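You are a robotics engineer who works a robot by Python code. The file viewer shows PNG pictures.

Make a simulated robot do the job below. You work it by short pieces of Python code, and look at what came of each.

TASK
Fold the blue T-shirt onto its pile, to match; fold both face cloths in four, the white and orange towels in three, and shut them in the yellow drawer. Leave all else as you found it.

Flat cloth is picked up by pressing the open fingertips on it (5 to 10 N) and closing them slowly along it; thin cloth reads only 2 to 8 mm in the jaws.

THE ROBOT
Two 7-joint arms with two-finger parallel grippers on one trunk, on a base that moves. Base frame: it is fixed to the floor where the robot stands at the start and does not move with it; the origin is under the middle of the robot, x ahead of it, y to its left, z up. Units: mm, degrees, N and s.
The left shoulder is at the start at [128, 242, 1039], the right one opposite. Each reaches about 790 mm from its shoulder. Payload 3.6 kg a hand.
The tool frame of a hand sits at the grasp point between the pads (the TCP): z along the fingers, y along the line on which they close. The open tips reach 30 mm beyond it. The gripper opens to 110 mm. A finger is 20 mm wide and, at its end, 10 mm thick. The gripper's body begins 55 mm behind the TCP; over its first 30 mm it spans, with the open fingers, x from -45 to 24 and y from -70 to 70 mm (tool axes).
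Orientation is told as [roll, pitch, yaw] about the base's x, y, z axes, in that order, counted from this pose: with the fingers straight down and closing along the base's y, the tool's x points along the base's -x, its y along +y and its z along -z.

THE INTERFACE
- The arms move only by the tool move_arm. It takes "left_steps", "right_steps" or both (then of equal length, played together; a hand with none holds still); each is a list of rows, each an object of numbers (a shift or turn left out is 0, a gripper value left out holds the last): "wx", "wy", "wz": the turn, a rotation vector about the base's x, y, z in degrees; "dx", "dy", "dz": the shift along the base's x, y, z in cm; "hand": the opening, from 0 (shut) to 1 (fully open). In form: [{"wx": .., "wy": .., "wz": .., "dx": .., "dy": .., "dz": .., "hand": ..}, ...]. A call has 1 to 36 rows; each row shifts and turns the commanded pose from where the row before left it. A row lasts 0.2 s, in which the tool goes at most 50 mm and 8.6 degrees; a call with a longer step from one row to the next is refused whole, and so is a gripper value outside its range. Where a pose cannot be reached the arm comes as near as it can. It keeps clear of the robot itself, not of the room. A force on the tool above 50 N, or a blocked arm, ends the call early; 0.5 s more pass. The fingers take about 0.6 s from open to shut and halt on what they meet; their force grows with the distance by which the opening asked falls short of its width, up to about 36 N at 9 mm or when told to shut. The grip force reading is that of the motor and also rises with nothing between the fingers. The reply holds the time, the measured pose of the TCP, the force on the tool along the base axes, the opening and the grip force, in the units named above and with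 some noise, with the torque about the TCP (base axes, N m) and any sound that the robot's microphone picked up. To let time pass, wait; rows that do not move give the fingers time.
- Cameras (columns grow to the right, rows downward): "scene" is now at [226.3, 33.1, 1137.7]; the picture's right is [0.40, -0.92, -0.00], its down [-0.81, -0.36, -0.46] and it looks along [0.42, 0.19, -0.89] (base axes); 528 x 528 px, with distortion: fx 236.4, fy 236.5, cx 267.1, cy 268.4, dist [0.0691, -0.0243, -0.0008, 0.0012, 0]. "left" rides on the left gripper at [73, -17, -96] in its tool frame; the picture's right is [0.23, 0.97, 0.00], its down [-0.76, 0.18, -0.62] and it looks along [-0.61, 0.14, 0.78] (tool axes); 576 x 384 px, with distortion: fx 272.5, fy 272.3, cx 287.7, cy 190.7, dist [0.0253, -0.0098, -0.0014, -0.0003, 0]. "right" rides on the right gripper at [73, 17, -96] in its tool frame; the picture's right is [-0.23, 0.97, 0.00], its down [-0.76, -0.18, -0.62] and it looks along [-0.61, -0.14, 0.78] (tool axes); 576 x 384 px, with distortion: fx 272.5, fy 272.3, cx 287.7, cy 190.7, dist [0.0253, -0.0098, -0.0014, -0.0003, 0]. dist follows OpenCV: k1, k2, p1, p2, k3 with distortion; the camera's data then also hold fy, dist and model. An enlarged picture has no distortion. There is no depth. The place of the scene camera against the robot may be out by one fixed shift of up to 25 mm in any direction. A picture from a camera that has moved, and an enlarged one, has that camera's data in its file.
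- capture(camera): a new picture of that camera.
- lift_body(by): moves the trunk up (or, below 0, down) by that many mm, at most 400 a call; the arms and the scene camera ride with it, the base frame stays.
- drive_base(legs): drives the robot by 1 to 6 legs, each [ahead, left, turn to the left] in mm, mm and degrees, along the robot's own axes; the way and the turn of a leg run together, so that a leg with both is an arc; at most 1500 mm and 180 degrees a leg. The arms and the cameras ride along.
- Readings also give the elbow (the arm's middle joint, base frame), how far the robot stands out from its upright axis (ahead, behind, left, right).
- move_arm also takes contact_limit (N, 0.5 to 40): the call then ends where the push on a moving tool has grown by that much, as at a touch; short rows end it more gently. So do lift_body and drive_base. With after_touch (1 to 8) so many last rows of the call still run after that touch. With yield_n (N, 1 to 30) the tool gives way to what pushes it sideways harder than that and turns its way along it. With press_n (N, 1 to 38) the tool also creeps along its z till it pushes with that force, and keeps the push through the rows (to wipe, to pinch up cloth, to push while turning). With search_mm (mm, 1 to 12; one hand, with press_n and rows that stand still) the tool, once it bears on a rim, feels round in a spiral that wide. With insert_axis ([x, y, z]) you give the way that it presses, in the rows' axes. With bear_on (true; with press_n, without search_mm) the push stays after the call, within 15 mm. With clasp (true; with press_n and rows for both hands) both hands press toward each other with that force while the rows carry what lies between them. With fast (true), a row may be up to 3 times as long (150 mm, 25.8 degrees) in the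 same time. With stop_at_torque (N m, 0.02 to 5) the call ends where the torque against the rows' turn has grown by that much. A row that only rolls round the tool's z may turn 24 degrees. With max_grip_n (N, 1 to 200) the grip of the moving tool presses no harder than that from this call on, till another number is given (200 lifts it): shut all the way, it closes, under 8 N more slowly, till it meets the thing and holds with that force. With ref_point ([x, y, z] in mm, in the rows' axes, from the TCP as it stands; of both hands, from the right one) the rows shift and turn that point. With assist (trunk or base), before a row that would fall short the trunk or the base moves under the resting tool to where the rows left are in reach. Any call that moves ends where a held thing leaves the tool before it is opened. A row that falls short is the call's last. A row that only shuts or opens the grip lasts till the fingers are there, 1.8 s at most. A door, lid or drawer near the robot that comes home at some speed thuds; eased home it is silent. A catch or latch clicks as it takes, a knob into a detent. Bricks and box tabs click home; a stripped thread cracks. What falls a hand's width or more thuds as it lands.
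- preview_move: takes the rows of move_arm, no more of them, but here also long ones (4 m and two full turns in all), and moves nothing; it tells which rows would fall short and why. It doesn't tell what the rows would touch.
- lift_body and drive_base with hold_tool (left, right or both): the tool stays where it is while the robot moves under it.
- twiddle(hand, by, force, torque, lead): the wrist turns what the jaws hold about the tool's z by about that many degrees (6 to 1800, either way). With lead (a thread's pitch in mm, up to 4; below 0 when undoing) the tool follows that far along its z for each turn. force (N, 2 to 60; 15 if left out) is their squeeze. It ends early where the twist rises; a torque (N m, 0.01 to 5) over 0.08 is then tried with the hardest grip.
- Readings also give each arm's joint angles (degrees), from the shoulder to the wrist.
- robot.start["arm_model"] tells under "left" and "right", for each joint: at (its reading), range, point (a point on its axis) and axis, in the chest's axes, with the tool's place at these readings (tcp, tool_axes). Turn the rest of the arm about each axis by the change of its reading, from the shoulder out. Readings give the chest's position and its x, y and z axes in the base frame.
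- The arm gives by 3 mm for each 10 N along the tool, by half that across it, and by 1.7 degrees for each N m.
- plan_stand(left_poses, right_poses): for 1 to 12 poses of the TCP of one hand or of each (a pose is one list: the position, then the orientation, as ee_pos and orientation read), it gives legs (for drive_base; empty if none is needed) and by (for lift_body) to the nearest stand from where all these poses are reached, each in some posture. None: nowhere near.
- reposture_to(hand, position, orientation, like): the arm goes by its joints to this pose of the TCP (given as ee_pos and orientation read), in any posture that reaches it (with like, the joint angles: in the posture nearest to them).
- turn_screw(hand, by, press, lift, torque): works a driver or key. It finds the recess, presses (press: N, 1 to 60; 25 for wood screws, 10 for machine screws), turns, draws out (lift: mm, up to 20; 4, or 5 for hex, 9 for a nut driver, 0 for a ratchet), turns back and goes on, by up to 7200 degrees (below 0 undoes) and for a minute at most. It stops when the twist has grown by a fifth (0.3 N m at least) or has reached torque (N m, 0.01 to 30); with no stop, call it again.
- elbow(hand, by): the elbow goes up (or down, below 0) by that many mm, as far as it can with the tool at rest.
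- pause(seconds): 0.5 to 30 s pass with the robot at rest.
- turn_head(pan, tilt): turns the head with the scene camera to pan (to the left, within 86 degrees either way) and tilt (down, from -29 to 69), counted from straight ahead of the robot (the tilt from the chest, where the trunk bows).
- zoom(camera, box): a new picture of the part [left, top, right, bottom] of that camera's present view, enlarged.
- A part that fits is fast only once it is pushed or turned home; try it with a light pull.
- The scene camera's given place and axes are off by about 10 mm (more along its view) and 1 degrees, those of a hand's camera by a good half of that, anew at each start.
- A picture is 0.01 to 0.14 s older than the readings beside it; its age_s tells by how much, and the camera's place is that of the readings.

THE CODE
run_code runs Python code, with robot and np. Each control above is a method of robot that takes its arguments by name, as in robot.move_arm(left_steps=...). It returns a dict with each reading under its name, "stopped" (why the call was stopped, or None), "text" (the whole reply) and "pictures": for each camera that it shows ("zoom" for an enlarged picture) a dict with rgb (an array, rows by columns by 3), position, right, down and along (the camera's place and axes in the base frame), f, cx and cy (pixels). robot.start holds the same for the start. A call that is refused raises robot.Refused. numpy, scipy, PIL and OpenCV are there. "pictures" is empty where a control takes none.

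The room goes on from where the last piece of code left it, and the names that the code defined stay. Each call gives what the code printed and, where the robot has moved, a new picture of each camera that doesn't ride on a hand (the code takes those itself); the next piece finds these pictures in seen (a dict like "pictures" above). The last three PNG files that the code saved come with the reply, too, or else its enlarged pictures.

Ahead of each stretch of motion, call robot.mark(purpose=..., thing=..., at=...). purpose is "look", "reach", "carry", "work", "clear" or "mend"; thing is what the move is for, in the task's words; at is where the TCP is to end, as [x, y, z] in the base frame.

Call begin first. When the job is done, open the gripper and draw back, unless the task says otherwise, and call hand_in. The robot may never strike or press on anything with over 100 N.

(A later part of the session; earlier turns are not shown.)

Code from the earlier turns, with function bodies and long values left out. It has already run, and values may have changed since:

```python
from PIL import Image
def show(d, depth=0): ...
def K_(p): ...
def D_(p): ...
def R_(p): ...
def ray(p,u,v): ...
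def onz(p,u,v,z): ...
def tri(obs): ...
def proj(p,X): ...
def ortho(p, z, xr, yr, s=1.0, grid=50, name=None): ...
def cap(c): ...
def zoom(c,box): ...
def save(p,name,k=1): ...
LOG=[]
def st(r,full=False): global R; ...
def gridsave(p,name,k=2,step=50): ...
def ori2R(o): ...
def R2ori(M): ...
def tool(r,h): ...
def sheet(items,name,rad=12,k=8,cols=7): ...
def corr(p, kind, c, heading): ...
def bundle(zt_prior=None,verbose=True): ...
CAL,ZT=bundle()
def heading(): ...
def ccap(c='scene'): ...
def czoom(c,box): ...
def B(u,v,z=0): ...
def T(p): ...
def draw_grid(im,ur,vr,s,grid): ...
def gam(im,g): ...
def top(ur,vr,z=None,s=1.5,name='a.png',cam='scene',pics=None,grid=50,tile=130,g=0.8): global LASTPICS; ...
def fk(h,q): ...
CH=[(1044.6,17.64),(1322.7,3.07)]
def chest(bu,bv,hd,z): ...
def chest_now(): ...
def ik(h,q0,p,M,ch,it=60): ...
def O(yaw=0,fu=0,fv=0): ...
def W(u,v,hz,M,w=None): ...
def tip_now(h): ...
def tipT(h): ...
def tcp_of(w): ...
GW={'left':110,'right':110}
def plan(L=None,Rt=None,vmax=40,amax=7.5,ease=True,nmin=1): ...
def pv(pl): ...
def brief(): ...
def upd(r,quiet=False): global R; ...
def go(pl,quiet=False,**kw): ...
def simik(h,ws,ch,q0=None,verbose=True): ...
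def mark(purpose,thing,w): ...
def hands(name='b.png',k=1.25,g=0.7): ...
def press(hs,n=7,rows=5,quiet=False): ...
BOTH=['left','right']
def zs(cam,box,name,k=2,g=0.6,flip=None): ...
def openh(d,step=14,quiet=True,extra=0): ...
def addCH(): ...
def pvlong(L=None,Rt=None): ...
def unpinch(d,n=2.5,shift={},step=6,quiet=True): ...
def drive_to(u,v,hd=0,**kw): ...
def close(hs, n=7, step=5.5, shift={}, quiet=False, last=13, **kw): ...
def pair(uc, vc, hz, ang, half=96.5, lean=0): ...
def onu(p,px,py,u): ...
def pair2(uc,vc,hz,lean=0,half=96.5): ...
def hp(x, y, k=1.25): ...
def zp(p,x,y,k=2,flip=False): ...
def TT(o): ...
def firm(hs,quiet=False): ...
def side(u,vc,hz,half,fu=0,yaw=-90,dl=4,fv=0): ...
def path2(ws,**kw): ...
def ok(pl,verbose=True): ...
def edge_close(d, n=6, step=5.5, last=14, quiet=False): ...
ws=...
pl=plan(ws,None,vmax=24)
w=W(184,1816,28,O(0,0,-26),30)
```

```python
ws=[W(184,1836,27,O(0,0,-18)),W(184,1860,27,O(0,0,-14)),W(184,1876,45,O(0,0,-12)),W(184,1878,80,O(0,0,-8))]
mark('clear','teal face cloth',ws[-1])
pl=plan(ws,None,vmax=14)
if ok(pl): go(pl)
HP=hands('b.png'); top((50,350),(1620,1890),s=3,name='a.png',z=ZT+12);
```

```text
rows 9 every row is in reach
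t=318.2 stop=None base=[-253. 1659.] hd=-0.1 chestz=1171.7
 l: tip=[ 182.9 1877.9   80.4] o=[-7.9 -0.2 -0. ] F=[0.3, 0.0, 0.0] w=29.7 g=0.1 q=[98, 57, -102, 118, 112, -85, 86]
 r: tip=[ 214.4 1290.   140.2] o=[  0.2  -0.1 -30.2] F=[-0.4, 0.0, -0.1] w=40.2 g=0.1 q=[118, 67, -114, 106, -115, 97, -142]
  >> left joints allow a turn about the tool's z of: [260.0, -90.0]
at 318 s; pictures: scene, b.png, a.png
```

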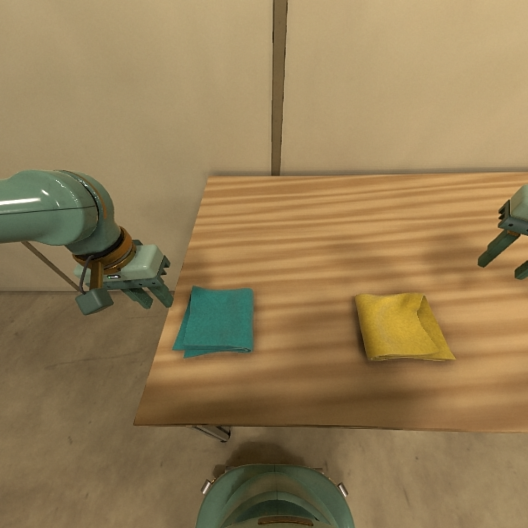

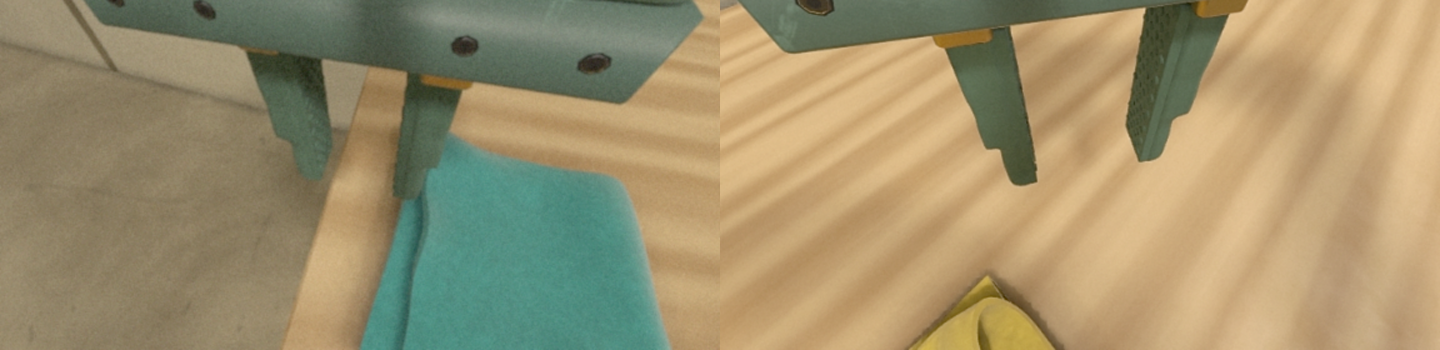

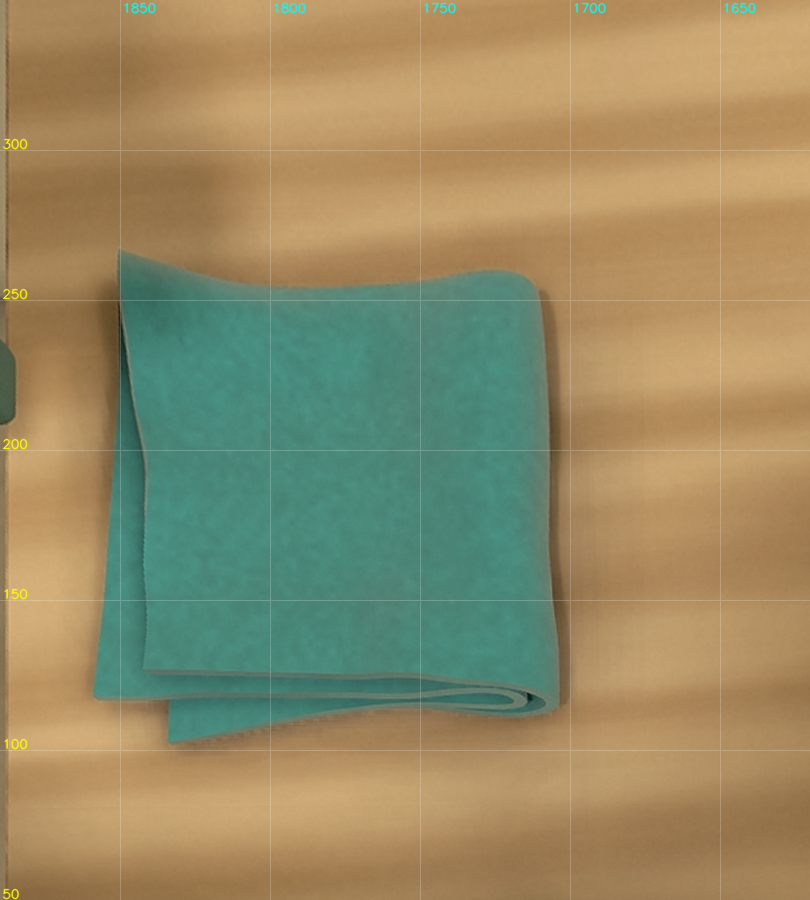

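```python
print(sorted(CH)); print(R['stands out'])
seen_=set()
for l in LOG:
    try:
        x,y,h=l['robot x, y, heading']; t=T(np.array([x,y,0]))
        k=(round(t[0]/5)*5,round(t[1]/50)*50,round(l['chest position'][2]/10)*10)
        if k not in seen_: seen_.add(k); print(k,l['stands out'])
    except Exception as e: pass
print([k for k in robot.start.keys()])
print(robot.start['text'][:2500])
```

```text
[(1044.6, 17.64), (1125.4, 12.01311063331163), (1171.9, 9.24870479102892), (1177.3, 9.068721546032688), (1205.4, np.float64(7.56093480609731)), (1233.7, 6.279580641097028), (1322.7, 3.07)]
[520.0, 320.0, 560.0, 590.0]
(-365, 900, 1320) [470.0, 290.0, 530.0, 380.0]
(-365, 900, 1210) [470.0, 290.0, 560.0, 390.0]
(-220, 900, 1210) [390.0, 310.0, 590.0, 510.0]
(-220, 900, 1130) [640.0, 310.0, 500.0, 500.0]
(-220, 900, 1120) [590.0, 310.0, 310.0, 490.0]
(-220, 800, 1130) [600.0, 310.0, 310.0, 450.0]
(-220, 1000, 1130) [610.0, 310.0, 420.0, 300.0]
(-220, 1250, 1130) [610.0, 310.0, 310.0, 450.0]
(-225, 1050, 1130) [580.0, 320.0, 470.0, 300.0]
(-225, 1050, 1180) [600.0, 320.0, 390.0, 300.0]
(-225, 1050, 1230) [510.0, 320.0, 450.0, 380.0]
(-245, 450, 1230) [660.0, 310.0, 410.0, 310.0]
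(-245, 450, 1170) [660.0, 310.0, 420.0, 310.0]
(-235, 200, 1170) [650.0, 310.0, 450.0, 310.0]
(-245, 400, 1170) [660.0, 310.0, 300.0, 390.0]
(-255, 1650, 1170) [490.0, 320.0, 550.0, 540.0]
(-250, 1650, 1170) [500.0, 320.0, 470.0, 410.0]
['stopped', 'text', 't', 'left_ee_pos', 'left_orientation', 'left_contact_force', 'left_wrist_torque', 'left_gripper_width', 'left_grasp_force', 'left_joint angles', 'left_elbow', 'right_ee_pos', 'right_orientation', 'right_contact_force', 'right_wrist_torque', 'right_gripper_width', 'right_grasp_force', 'right_joint angles', 'right_elbow', 'trunk travel left (down, up)', 'robot x, y, heading', 'stands out', 'chest position', 'chest axes', 'head pan, tilt', 'pictures', 'arm_model']
t: 0.0
left_ee_pos: [397.8, 247.1, 919.3]
left_orientation: [-0.5, 0.0, -0.1]
left_contact_force: [0.0, 0.0, 0.0]
left_wrist_torque: [0.0, 0.0, 0.0]
left_gripper_width: 109.9
left_grasp_force: 0.1
left_joint angles: [110.2, 64.4, -76.3, 136.3, 145.7, -123.8, 116.2]
left_elbow: [288.0, 511.1, 1053.2]
right_ee_pos: [406.9, -48.9, 929.5]
right_orientation: [0.1, 0.3, 0.3]
right_contact_force: [0.0, 0.0, 0.0]
right_wrist_torque: [0.0, 0.0, 0.0]
right_gripper_width: 109.9
right_grasp_force: 0.0
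right_joint angles: [116.4, 23.0, -82.6, 120.6, -116.3, 116.7, -120.6]
right_elbow: [421.9, -336.8, 1088.0]
trunk travel left (down, up): [-158.0, 605.0]
robot x, y, heading: [-0.3, -0.2, 0.1]
stands out: [490.0, 270.0, 580.0, 400.0]
chest position: [109.8, 0.3, 1044.6]
chest axes: [[0.953, 0.0, -0.3031], [0.0, 1.0, -0.0001], [0.3031, 0.0001, 0.953]]
head pan, tilt: [23.7, 62.5]
at 318 s; pictures: none, as the robot has not moved
```

```python
for z in (1125,1090,1050):
  for fu in (12,20):
    ch=chest(-230,462,0,z)
    print(z,fu)
    simik('left',[W(380,600,100,O(0,fu)),W(465,585,6,O(0,fu))],ch)
    simik('right',[W(380,330,100,O(-10,fu)),W(488,350,2,O(-10,fu))],ch)
print(robot.start['arm_model']['right'])
```

```text
1125 12
l [380. 600. 901.] err 0.0 0.0 q [106.  28. -97.  85. 112. -95.  87.] elb [ 153.  825. 1137.] d 481.0
l [465. 585. 807.] err 0.0 0.0 q [ 93.  10. -92.  45. 103. -84.  62.] elb [ 172.  728. 1070.] d 576.0
r [380. 330. 901.] err 0.0 0.0 q [ 112.   26. -105.   85. -116.   87. -136.] elb [ 154.  108. 1162.] d 483.0
r [488. 350. 803.] err 0.7 0.2 q [  96.   -3. -114.   22.  -96.   76. -166.] elb [ 172.  261. 1079.] d 600.0
1125 20
l [380. 600. 901.] err 0.0 0.0 q [106.  31. -98.  94. 101. -89.  92.] elb [ 146.  840. 1136.] d 453.0
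l [465. 585. 807.] err 0.0 0.0 q [ 93.  16. -95.  60.  93. -77.  71.] elb [ 168.  762. 1071.] d 549.0
r [380. 330. 901.] err 0.0 0.0 q [ 110.   29. -104.   93. -126.   84. -127.] elb [ 148.   91. 1156.] d 454.0
r [488. 350. 803.] err 0.0 0.0 q [  96.    8. -105.   46. -116.   70. -146.] elb [ 175.  202. 1083.] d 574.0
1090 12
l [380. 600. 901.] err 0.0 0.0 q [112.  30. -95.  89. 116. -99.  91.] elb [ 162.  833. 1119.] d 469.0
l [465. 585. 807.] err 0.0 0.0 q [ 99.  15. -92.  56. 105. -90.  70.] elb [ 186.  753. 1053.] d 557.0
r [380. 330. 901.] err 0.0 0.0 q [ 119.   28. -105.   89. -115.   91. -136.] elb [ 161.  101. 1149.] d 470.0
r [488. 350. 803.] err 0.1 0.0 q [ 105.    6. -111.   41. -103.   79. -156.] elb [ 192.  217. 1077.] d 582.0
1090 20
l [380. 600. 901.] err 0.0 0.0 q [111.  33. -95.  98. 106. -95.  95.] elb [ 155.  848. 1115.] d 439.0
l [465. 585. 807.] err 0.0 0.0 q [ 98.  20. -93.  68.  95. -83.  77.] elb [ 180.  781. 1051.] d 530.0
r [380. 330. 901.] err 0.0 0.0 q [ 118.   31. -104.   97. -124.   88. -127.] elb [ 155.   85. 1143.] d 441.0
r [488. 350. 803.] err 0.0 0.0 q [ 104.   13. -106.   57. -118.   73. -142.] elb [ 189.  178. 1073.] d 555.0
1050 12
l [380. 600. 901.] err 0.0 0.0 q [ 119.   31.  -93.   93.  122. -105.   95.] elb [ 173.  839. 1099.] d 456.0
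l [465. 585. 807.] err 0.0 0.0 q [105.  18. -91.  65. 109. -95.  76.] elb [ 201.  774. 1035.] d 537.0
r [380. 330. 901.] err 0.0 0.0 q [ 126.   29. -104.   92. -113.   95. -137.] elb [ 169.   93. 1131.] d 458.0
r [488. 350. 803.] err 0.0 0.0 q [ 113.   11. -109.   53. -106.   83. -151.] elb [ 207.  189. 1066.] d 562.0
1050 20
l [380. 600. 901.] err 0.0 0.0 q [ 118.   34.  -93.  101.  112. -101.   99.] elb [ 166.  854. 1095.] d 427.0
l [465. 585. 807.] err 0.0 0.0 q [105.  23. -92.  76.  98. -90.  82.] elb [ 194.  798. 1030.] d 509.0
r [380. 330. 901.] err 0.0 0.0 q [ 126.   32. -103.  101. -121.   92. -128.] elb [ 163.   79. 1127.] d 428.0
r [488. 350. 803.] err 0.0 0.0 q [ 112.   17. -106.   66. -118.   78. -139.] elb [ 202.  158. 1061.] d 534.0
{'at': [116.39, 22.96, -82.6, 120.61, -116.32, 116.67, -120.57], 'range': [[-66.0, 170.0], [-23.0, 147.0], [-147.0, 147.0], [2.0, 144.0], [-164.0, 164.0], [-164.0, 164.0], [-172.0, 172.0]], 'point': [[19.3, -173.8, 0.1], [19.3, -241.8, 0.1], [96.4, -278.3, 38.4], [285.0, -336.9, 136.3], [294.2, -242.4, 154.5], [260.6, -49.6, 162.1], [277.1, -49.5, 109.6]], 'axis': [[0.0, -1.0, -0.0001], [0.4451, 0.0001, -0.8955], [0.8246, -0.39, 0.4098], [-0.4864, -0.1188, 0.8656], [-0.1713, 0.9845, 0.0389], [-0.5639, 0.4376, -0.7003], [0.2995, 0.002, -0.9541]], 'slides': [False, False, False, False, False, False, False], 'tcp': [317.5, -49.2, -19.2], 'tool_axes': [[-0.9541, -0.005, -0.2995], [-0.0054, 1.0, 0.0004], [0.2995, 0.002, -0.9541]]}
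at 318 s; pictures: none, as the robot has not moved
```

```python
L=[W(200,1885,150,O(0,4)),W(240,1890,215,O(0,12),42)]
Rt=[W(225,1340,175,O(-22,5)),W(240,1420,215,O(-12,12),42)]
robot.mark(purpose='reach',thing='white towel',at=[float(x) for x in tcp_of(W(465,585,6,O(0,15)))])
pl=plan(L,Rt)
if ok(pl):
    go(pl,quiet=True)
    drive_to(-232,462)
    upd(robot.lift_body(by=-82)); addCH()
top((300,760),(40,720),s=1.5,name='a.png'); HP=hands('b.png');
```

```text
rows 6 every row is in reach
t=326.6 stop=None base=[-234.  511.] hd=-0.6 chestz=1171.8
 l: tip=[257.  736.2 214.5] o=[  0.  -11.6  -0.7] F=[-0.1, -0.1, 0.8] w=41.6 g=0.0 q=[116, 53, -99, 115, 122, -102, 93]
 r: tip=[252.5 265.9 215.5] o=[  2.3 -11.7 -12.7] F=[-0.1, 0.2, -0.5] w=40.2 g=0.0 q=[122, 52, -106, 115, -116, 97, -136]
t=328.1 stop=None base=[-234.  511.] hd=-0.6 chestz=1089.4
 l: tip=[256.5 736.2 133.9] o=[ -0.  -11.7  -0.9] F=[0.0, -0.5, 0.7] w=41.6 g=0.1 q=[120, 56, -96, 122, 124, -105, 99]
 r: tip=[252.1 265.7 134.7] o=[  2.4 -11.9 -12.8] F=[-0.2, 0.2, -0.6] w=40.2 g=0.0 q=[122, 56, -98, 122, -122, 104, -135]
(1089.4, 14.373056763529908) [520.0, 310.0, 550.0, 550.0]
at 328 s; pictures: scene, a.png, b.png
```

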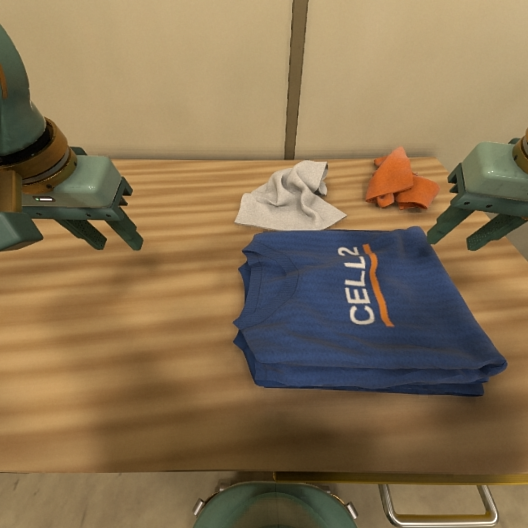

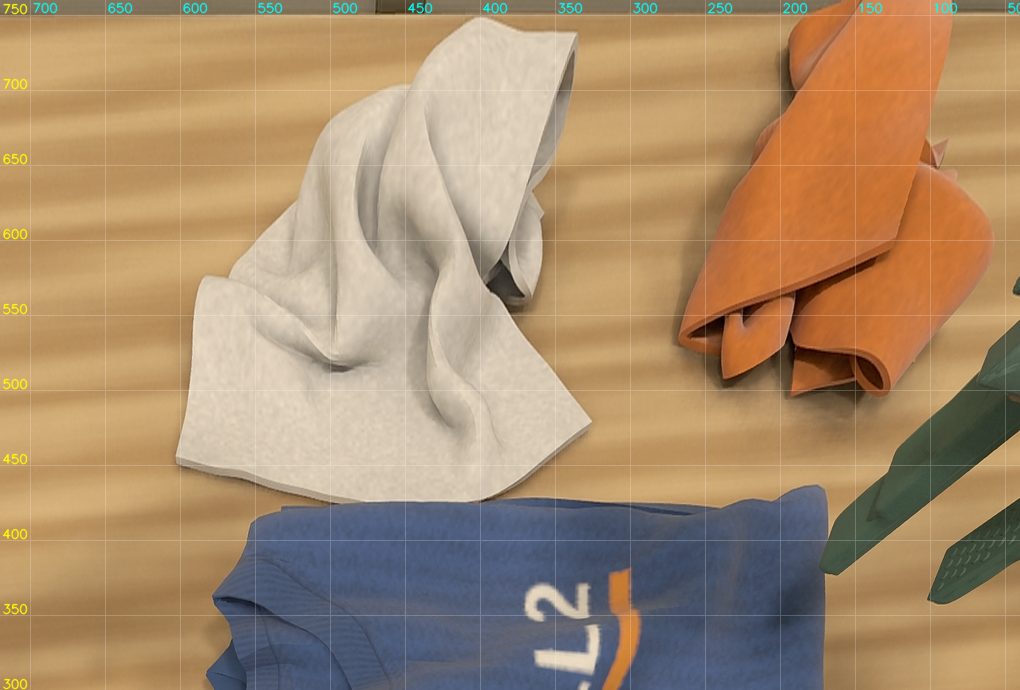

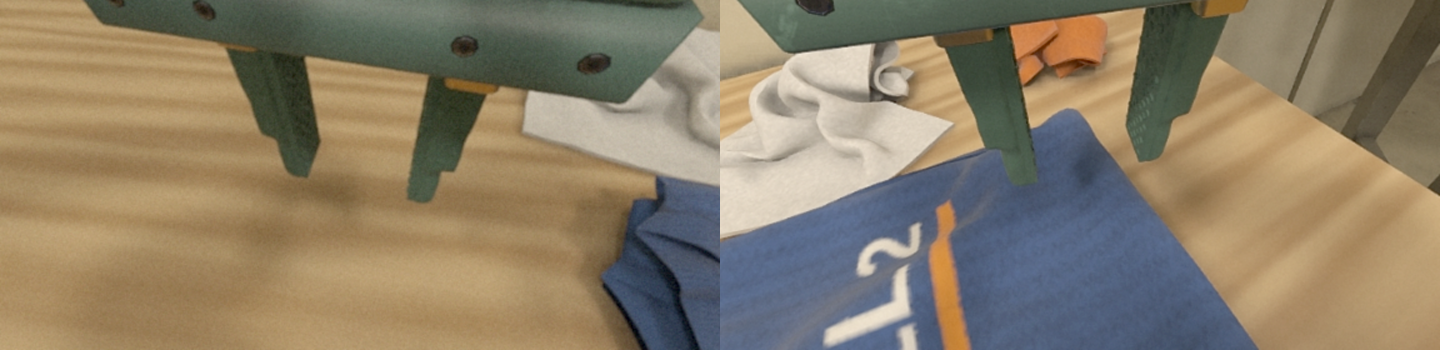

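```python
def OD(yaw,lean=0,side=0):
    # closing direction from yaw; lean along the closing direction's +u sense, side across it
    a=np.radians(yaw); c=np.array([-np.sin(a),np.cos(a)])
    if c[0]<0: c=-c
    n=np.array([-c[1],c[0]]); f=c*lean+n*side
    return O(yaw,f[0],f[1])
for z in (1090,1060,1040):
  ch=chest(-234,511,-0.6,z)
  for lean in (0,6):
    print(z,lean)
    simik('left',[W(380,600,100,O(-50,10)),W(462,564,6,OD(-102,lean,-8))],ch)
    simik('right',[W(380,330,100,O(-40,10)),W(472,366,2,OD(-53,lean,-8))],ch)
```

```text
1090 0
l [380. 600. 901.] err 0.0 0.0 q [ 102.   21.  -80.   82.  116. -115.   48.] elb [ 179.  836. 1077.] d 490.0
l [462. 564. 807.] err 6.8 1.8 q [  94.   -8.  -56.   14.   94. -104.  -49.] elb [ 179.  678. 1049.] d 603.0
r [380. 330. 901.] err 0.0 0.0 q [ 110.   33.  -93.   87. -125.  102. -118.] elb [ 145.  117. 1112.] d 475.0
r [472. 366. 803.] err 0.0 0.0 q [ 100.   -0.  -98.   26. -122.   97. -130.] elb [ 183.  295. 1056.] d 598.0
1090 6
l [380. 600. 901.] err 0.0 0.0 q [ 102.   21.  -80.   82.  116. -115.   48.] elb [ 179.  836. 1077.] d 490.0
l [462. 564. 807.] err 0.0 0.0 q [  89.   -2.  -56.   32.   91. -104.  -41.] elb [ 181.  716. 1020.] d 592.0
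r [380. 330. 901.] err 0.0 0.0 q [ 110.   33.  -93.   87. -125.  102. -118.] elb [ 145.  117. 1112.] d 475.0
r [472. 366. 803.] err 0.0 0.0 q [  99.   10.  -94.   44. -125.   91. -119.] elb [ 182.  240. 1055.] d 578.0
1060 0
l [380. 600. 901.] err 0.0 0.0 q [ 107.   22.  -80.   85.  121. -118.   52.] elb [ 190.  841. 1064.] d 481.0
l [462. 564. 807.] err 0.0 0.0 q [  96.   -7.  -48.   21.   92. -114.  -41.] elb [ 195.  689. 1020.] d 600.0
r [380. 330. 901.] err 0.0 0.0 q [ 116.   35.  -92.   90. -124.  106. -119.] elb [ 153.  112. 1097.] d 466.0
r [472. 366. 803.] err 0.0 0.0 q [ 106.    7.  -98.   41. -124.  101. -124.] elb [ 198.  257. 1046.] d 583.0
1060 6
l [380. 600. 901.] err 0.0 0.0 q [ 107.   22.  -80.   85.  121. -118.   52.] elb [ 190.  841. 1064.] d 481.0
l [462. 564. 807.] err 0.0 0.0 q [  90.    2.  -52.   44.   94. -114.  -31.] elb [194. 736. 982.] d 578.0
r [380. 330. 901.] err 0.0 0.0 q [ 116.   35.  -92.   90. -124.  106. -119.] elb [ 153.  112. 1097.] d 466.0
r [472. 366. 803.] err 0.0 0.0 q [ 105.   14.  -94.   53. -126.   95. -116.] elb [ 194.  219. 1042.] d 562.0
1040 0
l [380. 600. 901.] err 0.0 0.0 q [ 111.   23.  -80.   87.  125. -120.   55.] elb [ 197.  844. 1058.] d 476.0
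l [462. 564. 807.] err 0.0 0.0 q [  95.   -3.  -46.   34.   96. -123.  -30.] elb [205. 709. 987.] d 591.0
r [380. 330. 901.] err 0.0 0.0 q [ 120.   35.  -91.   92. -123.  109. -119.] elb [ 158.  108. 1088.] d 460.0
r [472. 366. 803.] err 0.0 0.0 q [ 110.    9.  -98.   47. -124.  103. -122.] elb [ 206.  242. 1039.] d 573.0
1040 6
l [380. 600. 901.] err 0.0 0.0 q [ 111.   23.  -80.   87.  125. -120.   55.] elb [ 197.  844. 1058.] d 476.0
l [462. 564. 807.] err 0.0 0.0 q [  91.    3.  -50.   50.   96. -121.  -24.] elb [203. 743. 961.] d 568.0
r [380. 330. 901.] err 0.0 0.0 q [ 120.   35.  -91.   92. -123.  109. -119.] elb [ 158.  108. 1088.] d 460.0
r [472. 366. 803.] err 0.0 0.0 q [ 108.   16.  -94.   58. -126.   98. -114.] elb [ 201.  207. 1034.] d 553.0
at 328 s; pictures: none, as the robot has not moved
```

```python
ML=OD(-102,6,-5); MR=OD(-53,6,-4)
L=[W(340,670,128,O(-45,10)),W(425,590,85,OD(-90,7,-5),34),W(453,562,36,ML,34)]
Rt=[W(350,305,135,O(-30,10)),W(440,348,98,OD(-48,7,-4),34),W(465,361,32,MR,34)]
mark('reach','white towel',Rt[-1])
pl=plan(L,Rt)
simik('left',L+[W(456,561,6,ML),W(468,558,6,OD(-102,12,-5))],chest(-234,511,-0.6,1089));
if ok(pl): go(pl)
HP=hands('b.png')
a=top((400,560),(490,650),s=4,name=None,z=ZT+4+4,pics=[HP[0]]); b=top((400,560),(290,450),s=4,name=None,z=ZT-2+4,pics=[HP[1]])
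Image.fromarray(np.hstack([draw_grid(gam(a,.8),(400,560),(490,650),4,20),draw_grid(gam(b,.8),(400,560),(290,450),4,20)])).save('a.png')
```

```text
l [340. 670. 929.] err 0.0 0.0 q [ 106.   36.  -81.   98.  123. -117.   56.] elb [ 147.  910. 1095.] d 437.0
l [425. 590. 886.] err 0.0 0.0 q [  90.   11.  -58.   64.  106. -124.   -2.] elb [ 183.  786. 1024.] d 540.0
l [453. 562. 837.] err 0.0 0.0 q [  89.   -0.  -52.   41.   91. -114.  -31.] elb [ 182.  723. 1019.] d 582.0
l [456. 561. 807.] err 0.0 0.0 q [  87.   -2.  -53.   37.   88. -108.  -36.] elb [ 180.  715. 1010.] d 588.0
l [468. 558. 807.] err 0.0 0.0 q [  85.    1.  -54.   44.   83. -103.  -35.] elb [178. 731. 998.] d 578.0
rows 15 every row is in reach
t=331.6 stop=None base=[-234.  511.] hd=-0.6 chestz=1089.4
 l: tip=[453.4 561.7  34.2] o=[   5.8   -4.8 -102.6] F=[-0.2, -0.3, 0.6] w=33.9 g=0.1 q=[96, 4, -74, 41, 108, -104, -33]
 r: tip=[465.4 362.   29.8] o=[  5.9  -3.6 -53.1] F=[0.0, 0.0, -0.4] w=34.3 g=0.0 q=[103, 11, -96, 45, -118, 94, -122]
  >> left joints allow a turn about the tool's z of: [140.0, -210.0]
  >> right joints allow a turn about the tool's z of: [300.0, -50.0]
at 332 s; pictures: scene, b.png, a.png
```

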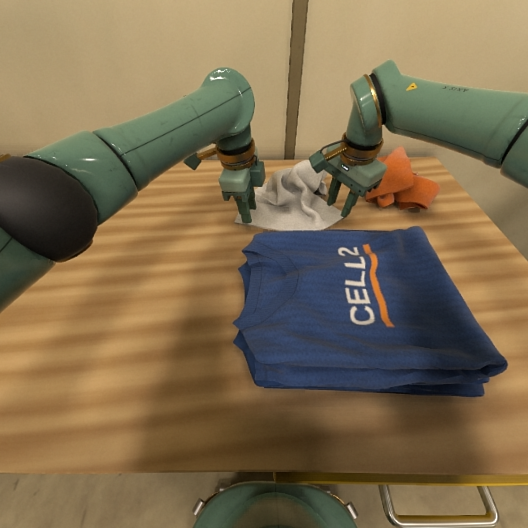

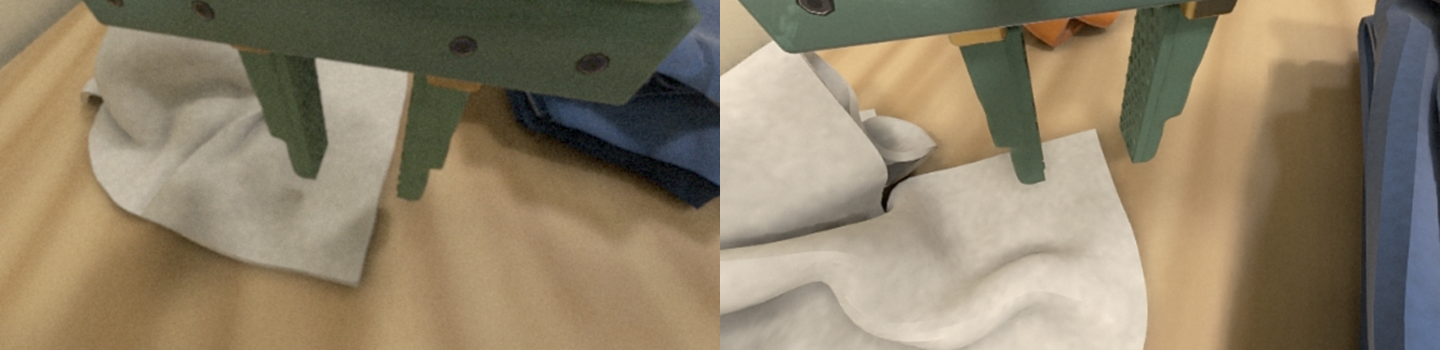

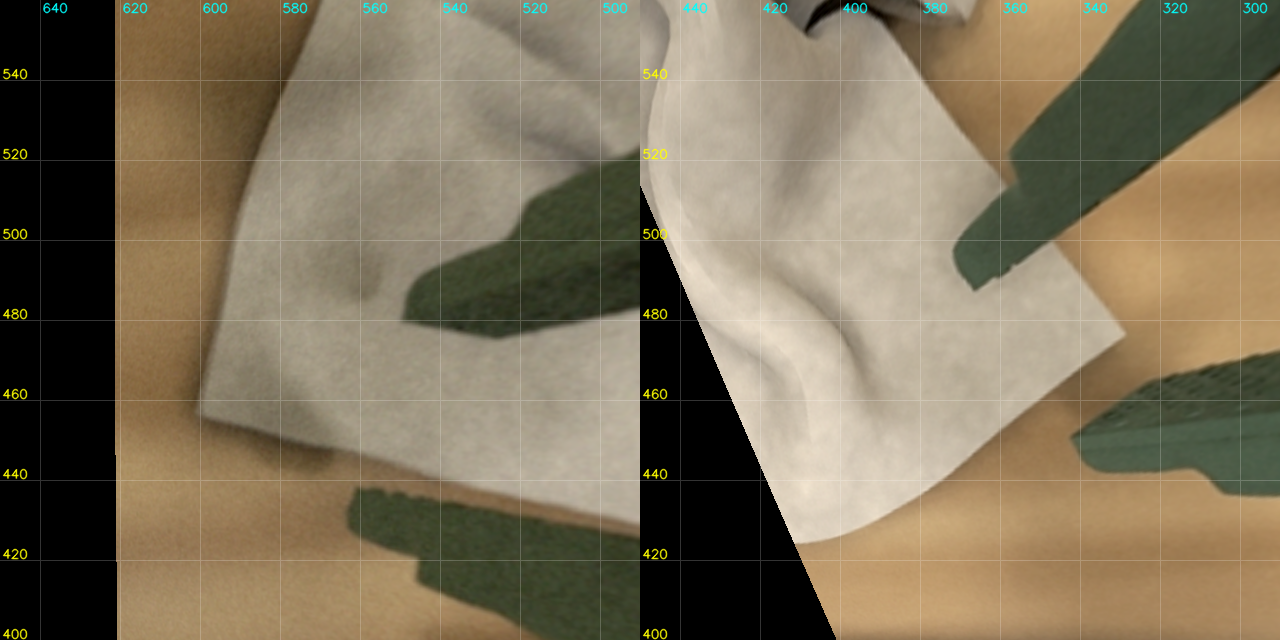

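```python
L=[W(458,561,10,ML)]; Rt=[W(467.5,363.5,5,MR)]
mark('reach','white towel',Rt[-1])
go(plan(L,Rt,vmax=14),quiet=True)
press(BOTH,6,4); print(tipT('left'),tipT('right'))
edge_close({'left':(12.5*.98,-12.5*.21,OD(-102,11,-5)),'right':(12.5*.8,12.5*.6,OD(-53,11,-4))},6,last=13); firm(BOTH)
HP=hands('b.png')
```

```text
t=334.2 stop=None base=[-234.  511.] hd=-0.6 chestz=1089.6
 l: tip=[458.7 559.8   7.9] o=[   6.2   -5.2 -102. ] F=[3.4, 0.5, 5.1] w=33.2 g=0.1 q=[94, 1, -74, 36, 104, -99, -38]
 r: tip=[468.2 362.6   1. ] o=[  6.   -4.3 -53.6] F=[-0.9, -0.1, 7.9] w=34.3 g=0.3 q=[100, 9, -96, 42, -119, 91, -121]
  >> left joints allow a turn about the tool's z of: [130.0, -210.0]
  >> right joints allow a turn about the tool's z of: [300.0, -50.0]
[458.7 559.8   7.9] [468.2 362.6   1. ]
t=335.8 stop=None base=[-234.  511.] hd=-0.6 chestz=1089.4
 l: tip=[470.4 557.2   8.1] o=[  11.1   -4.7 -102.5] F=[-1.1, -0.3, 4.2] w=3.8 g=5.1 q=[93, 3, -75, 40, 100, -94, -38]
 r: tip=[478.4 369.9   0.6] o=[ 11.   -4.  -53.3] F=[-2.2, -1.0, 5.2] w=5.2 g=8.8 q=[99, 11, -93, 45, -119, 85, -118]
  >> left joints allow a turn about the tool's z of: [130.0, -210.0]
  >> right joints allow a turn about the tool's z of: [300.0, -50.0]
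t=338.4 stop=None base=[-234.  511.] hd=-0.6 chestz=1089.4
 l: tip=[471.2 557.    8.1] o=[  11.2   -4.6 -102.5] F=[-0.9, -0.2, 4.2] w=2.8 g=28.1 q=[93, 3, -75, 40, 100, -94, -38]
 r: tip=[478.8 370.1   0.8] o=[ 11.   -3.9 -53.3] F=[-0.9, 0.0, 2.9] w=4.2 g=26.6 q=[99, 11, -93, 45, -119, 85, -118]
  >> left joints allow a turn about the tool's z of: [130.0, -210.0]
  >> right joints allow a turn about the tool's z of: [300.0, -50.0]
at 338 s; pictures: scene, b.png
```

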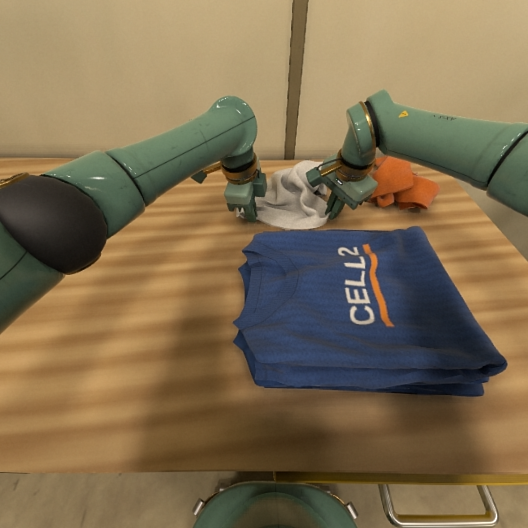

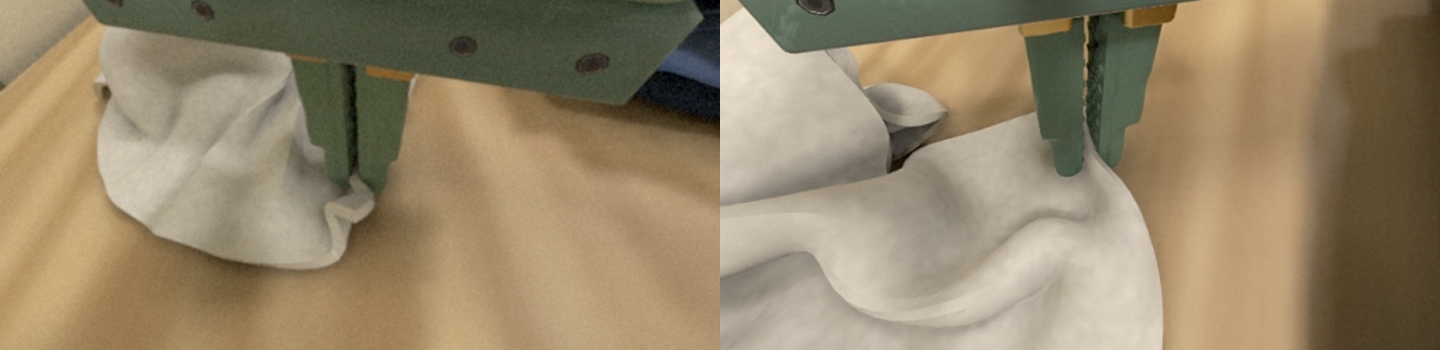

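```python
zs('left',[230,40,420,220],'a.png',k=1.6); zs('right',[200,60,380,220],'b.png',k=1.4); zs('scene',[205,150,365,250],'c.png',k=1.8);
```

```text
at 338 s; pictures: a.png, b.png, c.png
```

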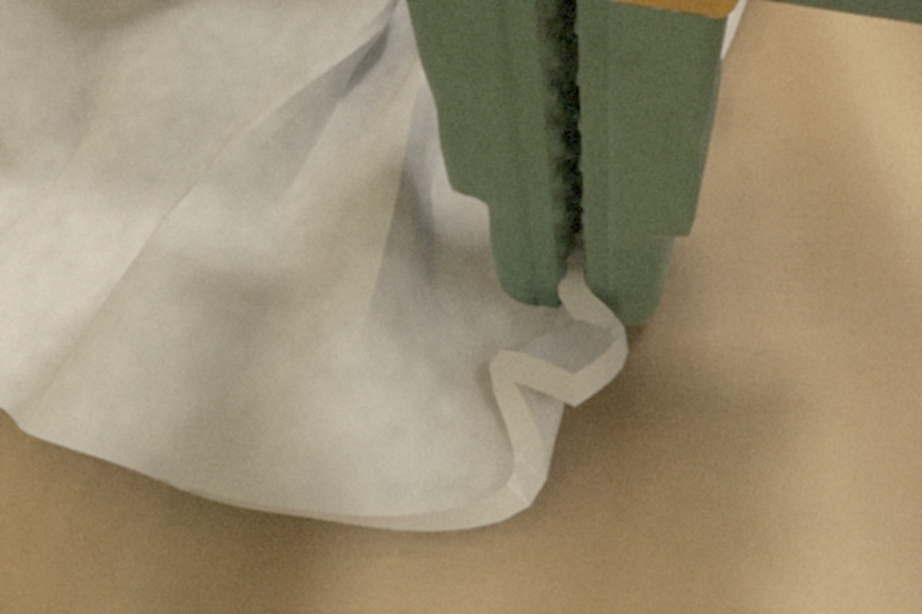

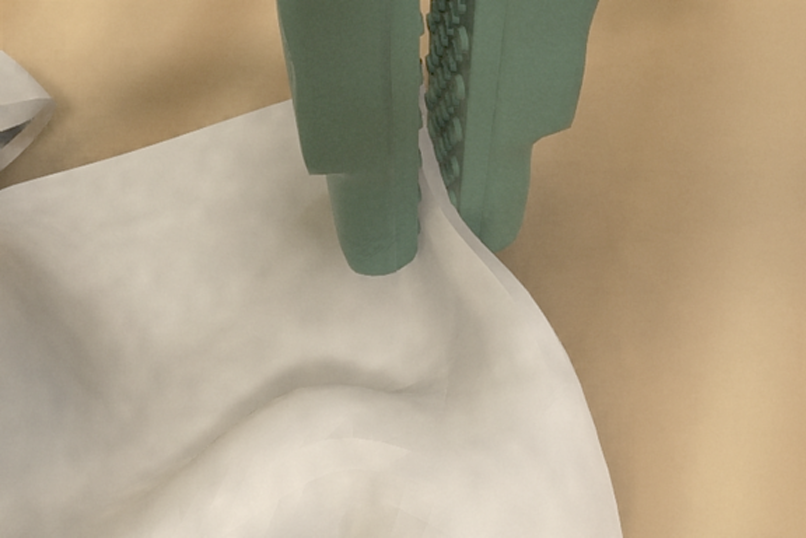

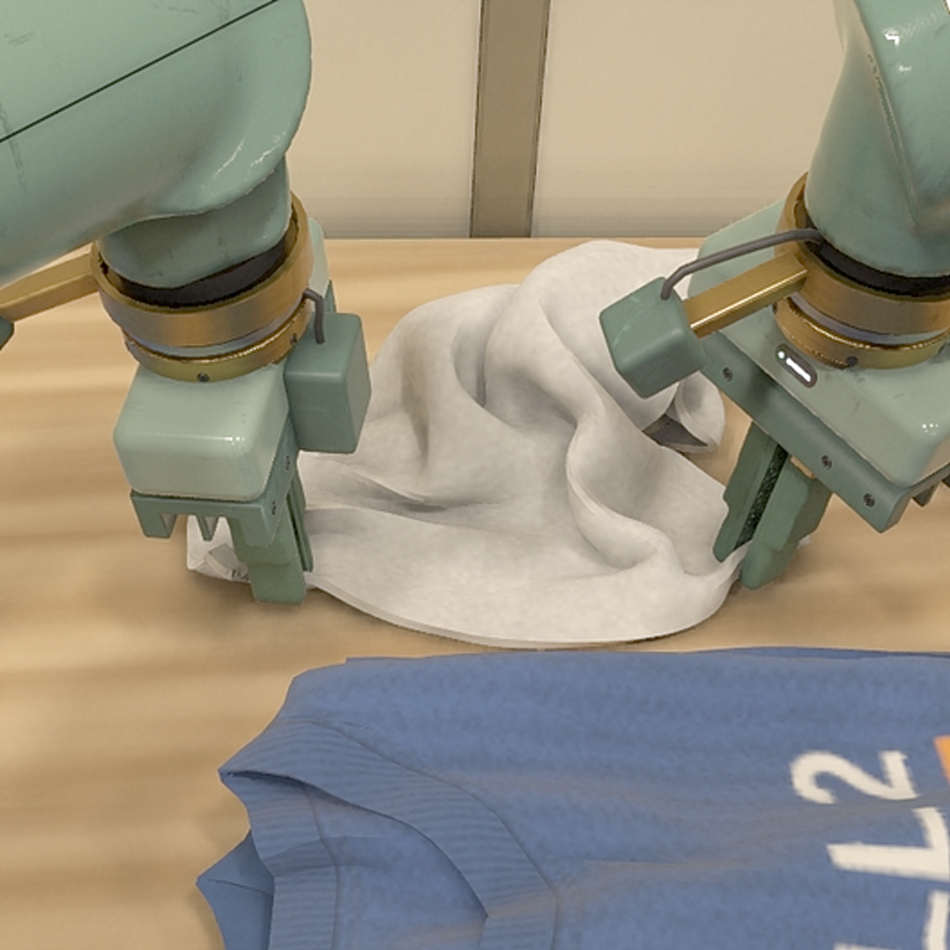

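```python
h=108; vc=490
ws=[(W(468,562,60,OD(-98,13,-3)),W(472,366,54,OD(-62,13,-3))),side(465,475,150,h-2,22,-85),side(465,vc,280,h,40),side(465,vc,420,h,55),side(465,vc+15,540,h,65)]
pl=path2(ws); ok(pl)
vc=511
ws2=ws+[side(400,vc,500,h,62),side(270,vc,380,h,40),side(170,vc,270,h,15),side(135,vc,170,h,0),side(160,vc,80,h,-10),side(215,vc,15,h,-25)]
pvlong([w[0] for w in ws2],[w[1] for w in ws2])
ch=chest(-234,511,-0.6,1089)
simik('left',[w[0] for w in ws2],ch); simik('right',[w[1] for w in ws2],ch);
print(T(np.array(ccap('scene')['position'])))
```

```text
rows 16 every row is in reach
every row is in reach
l [468. 562. 861.] err 0.0 0.0 q [  97.    6.  -75.   49.  102. -100.  -25.] elb [ 189.  753. 1053.] d 570.0
l [465. 581. 955.] err 0.0 0.0 q [ 107.   12.  -79.   65.  103. -107.    0.] elb [ 188.  788. 1102.] d 538.0
l [ 465.  598. 1085.] err 0.0 0.0 q [ 117.   19.  -77.   79.   98. -107.    1.] elb [ 173.  825. 1155.] d 501.0
l [ 465.  598. 1225.] err 0.0 0.0 q [ 127.   18.  -73.   75.   92. -107.   -2.] elb [ 157.  816. 1209.] d 511.0
l [ 465.  613. 1345.] err 0.0 0.0 q [ 135.   13.  -67.   63.   87. -104.  -13.] elb [ 138.  795. 1252.] d 543.0
l [ 400.  619. 1305.] err 0.0 0.0 q [ 135.   23.  -69.   86.   99. -116.    5.] elb [ 129.  846. 1245.] d 480.0
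l [ 270.  619. 1185.] err 0.0 0.0 q [ 144.   32.  -82.  110.  134. -122.   30.] elb [  90.  892. 1266.] d 391.0
l [ 170.  619. 1075.] err 0.1 0.0 q [ 147.   35.  -92.  123.  151. -109.   33.] elb [  80.  906. 1266.] d 338.0
l [135. 619. 975.] err 0.0 0.0 q [136.  35. -99. 129. 146. -98.  31.] elb [ 112.  906. 1223.] d 310.0
l [160. 619. 885.] err 0.0 0.0 q [ 121.   34. -105.  121.  138.  -95.   21.] elb [ 144.  898. 1157.] d 348.0
l [215. 619. 820.] err 0.0 0.0 q [ 106.   27. -104.   93.  147. -106.    7.] elb [ 169.  864. 1086.] d 455.0
r [472. 366. 855.] err 0.0 0.0 q [ 104.   17.  -93.   56. -120.   89. -106.] elb [ 178.  199. 1082.] d 557.0
r [465. 369. 951.] err 0.0 0.0 q [ 113.   22.  -92.   70. -128.   95.  -75.] elb [ 168.  176. 1130.] d 525.0
r [ 465.  382. 1081.] err 0.0 0.0 q [ 126.   25.  -93.   81. -132.   92.  -59.] elb [ 146.  161. 1193.] d 494.0
r [ 465.  382. 1221.] err 0.0 0.0 q [ 139.   24.  -93.   78. -133.   90.  -60.] elb [ 118.  166. 1251.] d 502.0
r [ 465.  397. 1341.] err 0.0 0.0 q [ 146.   16.  -91.   63. -132.   88.  -66.] elb [ 100.  207. 1290.] d 542.0
r [ 400.  403. 1301.] err 0.0 0.0 q [ 150.   24.  -92.   85. -133.   95.  -56.] elb [  81.  166. 1295.] d 481.0
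r [ 270.  403. 1181.] err 0.0 0.0 q [ 148.   32.  -87.  110. -123.  114.  -49.] elb [  73.  128. 1280.] d 393.0
r [ 170.  403. 1071.] err 0.0 0.0 q [ 137.   33.  -82.  123. -109.  119.  -40.] elb [ 102.  118. 1235.] d 340.0
r [135. 403. 971.] err 0.0 0.0 q [ 123.   34.  -86.  128. -106.  112.  -32.] elb [ 131.  114. 1172.] d 314.0
r [160. 403. 881.] err 0.0 0.0 q [ 111.   33.  -95.  120. -109.  105.  -38.] elb [ 146.  119. 1114.] d 353.0
r [215. 403. 816.] err 0.0 0.0 q [ 104.   25. -102.   91. -102.  107.  -61.] elb [ 166.  159. 1077.] d 461.0
[   9.44793511  521.93544014 1181.73406787]
at 338 s; pictures: scene
```

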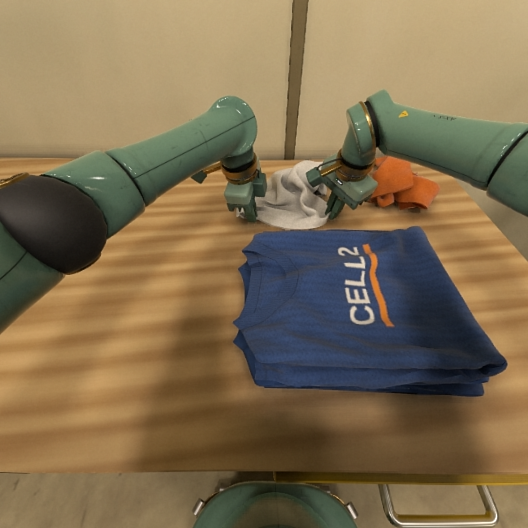

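```python
ws=[(W(469,561,60,OD(-98,13,-3)),W(475,366,54,OD(-62,13,-3))),side(472,475,150,104,22,-85),side(478,490,280,106,40)]
mark('carry','white towel',ws[-1][1])
pl=path2(ws,vmax=32)
if ok(pl): go(pl)
HP=hands('b.png'); zs('scene',[170,0,430,260],'a.png',k=1.6);
```

```text
rows 11 every row is in reach
t=341.1 stop=None base=[-234.  511.] hd=-0.6 chestz=1089.2
 l: tip=[478.4 595.7 281.6] o=[ 39.8  -0.3 -90. ] F=[0.0, -0.3, 0.5] w=2.8 g=28.0 q=[115, 18, -75, 75, 96, -106, -2]
 r: tip=[478.3 383.2 275.7] o=[ 40.1   0.  -90. ] F=[-0.7, 1.8, -0.4] w=4.2 g=26.4 q=[122, 22, -88, 77, -137, 94, -63]
  >> left joints allow a turn about the tool's z of: [170.0, -170.0]
  >> right joints allow a turn about the tool's z of: [250.0, -120.0]
at 343 s; pictures: scene, b.png, a.png
```

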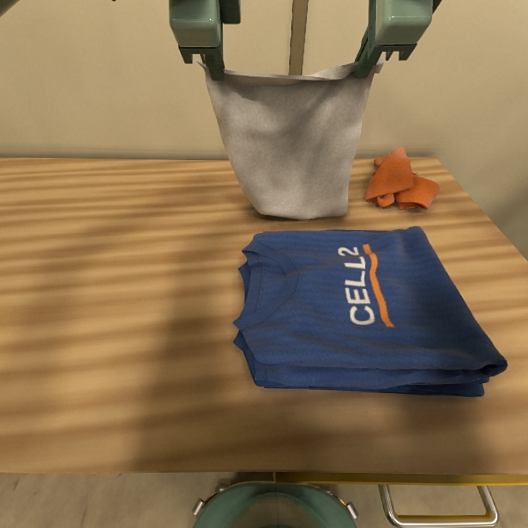

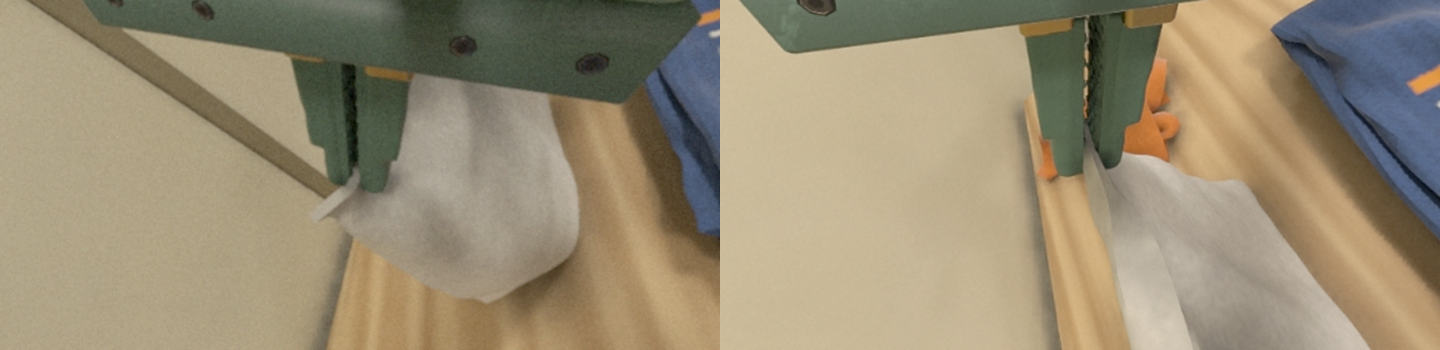

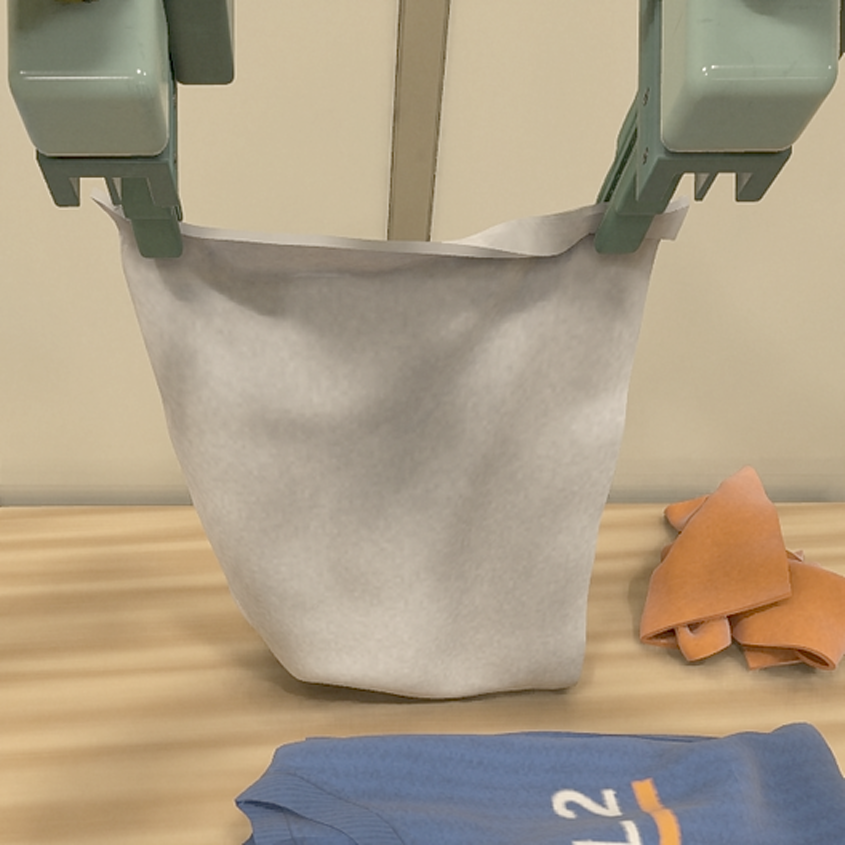

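```python
ws=[side(476,498,420,108,55),side(470,508,535,109,65)]
mark('carry','white towel',ws[-1][1])
pl=path2(ws,vmax=36)
if ok(pl): go(pl)
HP=hands('b.png'); zs('scene',[170,0,430,260],'a.png',k=1.6);
Image.fromarray(np.hstack([gam(p['rgb'],.7)[::-1,::-1] for p in HP])).save('b.png')
```

```text
rows 9 every row is in reach
t=346.2 stop=None base=[-234.  511.] hd=-0.6 chestz=1089.3
 l: tip=[469.7 616.8 538.7] o=[ 65.3  -0.1 -90. ] F=[0.1, -0.9, 0.5] w=2.8 g=27.7 q=[133, 15, -66, 64, 85, -104, -14]
 r: tip=[469.5 399.9 536. ] o=[ 64.9  -0.2 -89.8] F=[-0.9, 3.0, -0.6] w=4.2 g=26.3 q=[142, 14, -84, 62, -139, 91, -69]
  >> left joints allow a turn about the tool's z of: [150.0, -190.0]
  >> right joints allow a turn about the tool's z of: [250.0, -110.0]
at 348 s; pictures: scene, a.png, b.png
```

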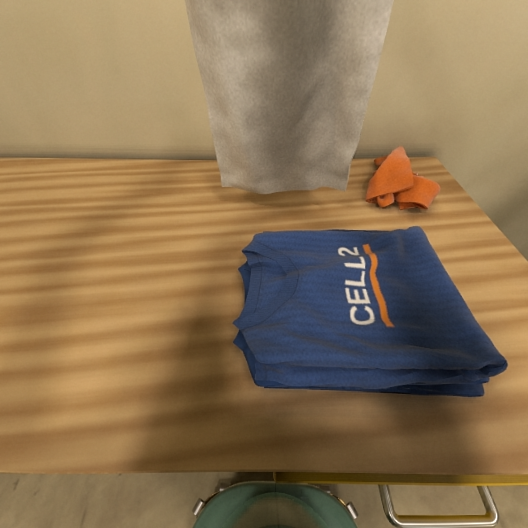

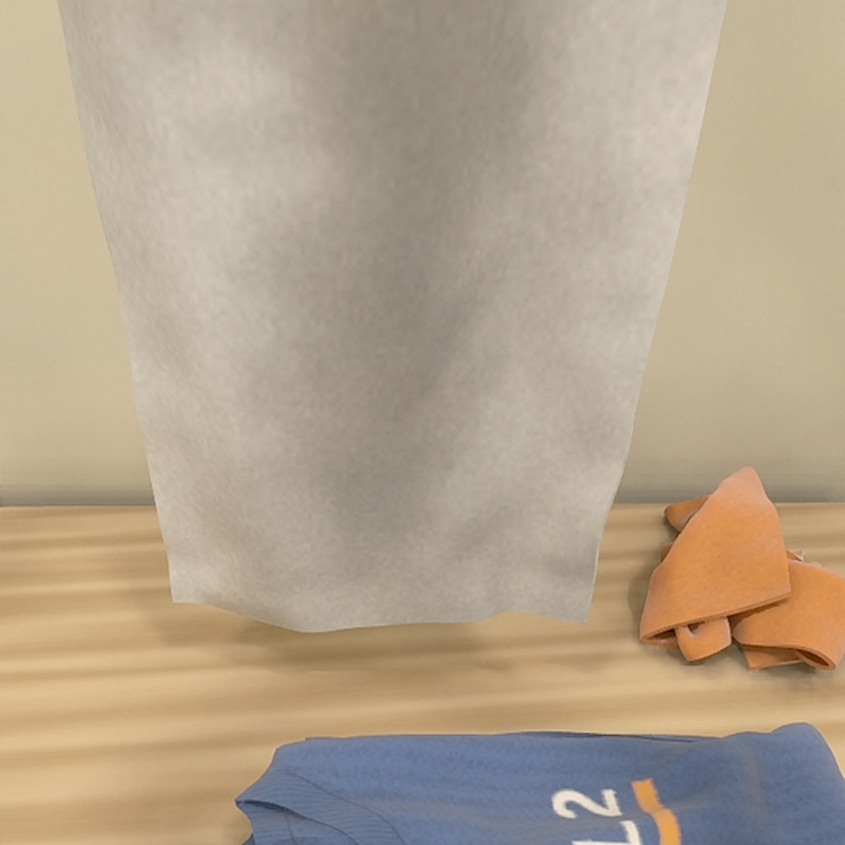

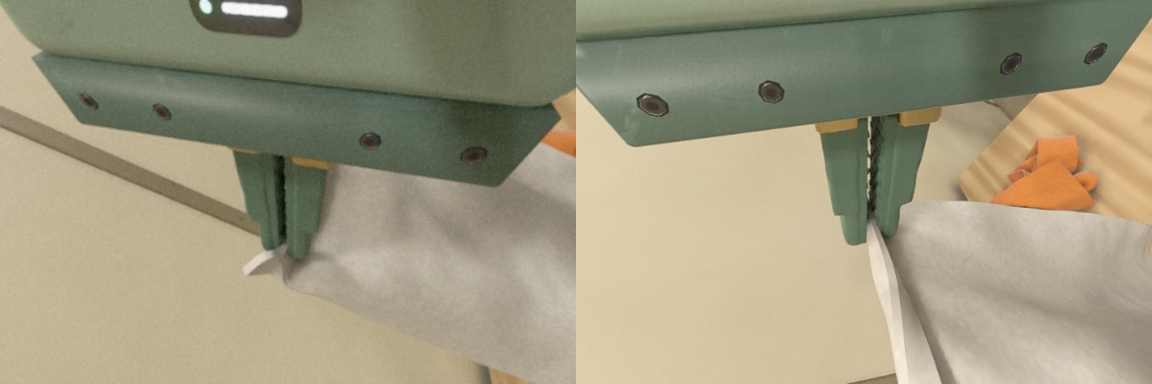

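```python
S=ccap('scene')
for px,py in [(222.5,185),(265,194),(350.5,191),(186,0),(393,0)]:
    print(onu(S,px,py,476))
OR1=zs('right',[30,150,170,290],'a.png',k=1.8)
OS1=zs('scene',[350,135,450,225],'b.png',k=1.8)
print(OR1['rgb'].shape,OS1['rgb'].shape,T(np.array(OR1['position'])))
```

```text
[476. 620.  88.]
[476. 527.  66.]
[476. 338.  71.]
[476. 626. 347.]
[476. 361. 345.]
(384, 576, 3) (528, 528, 3) [ 368.53892868  472.79190861 1405.41530335]
at 349 s; pictures: a.png, b.png
```

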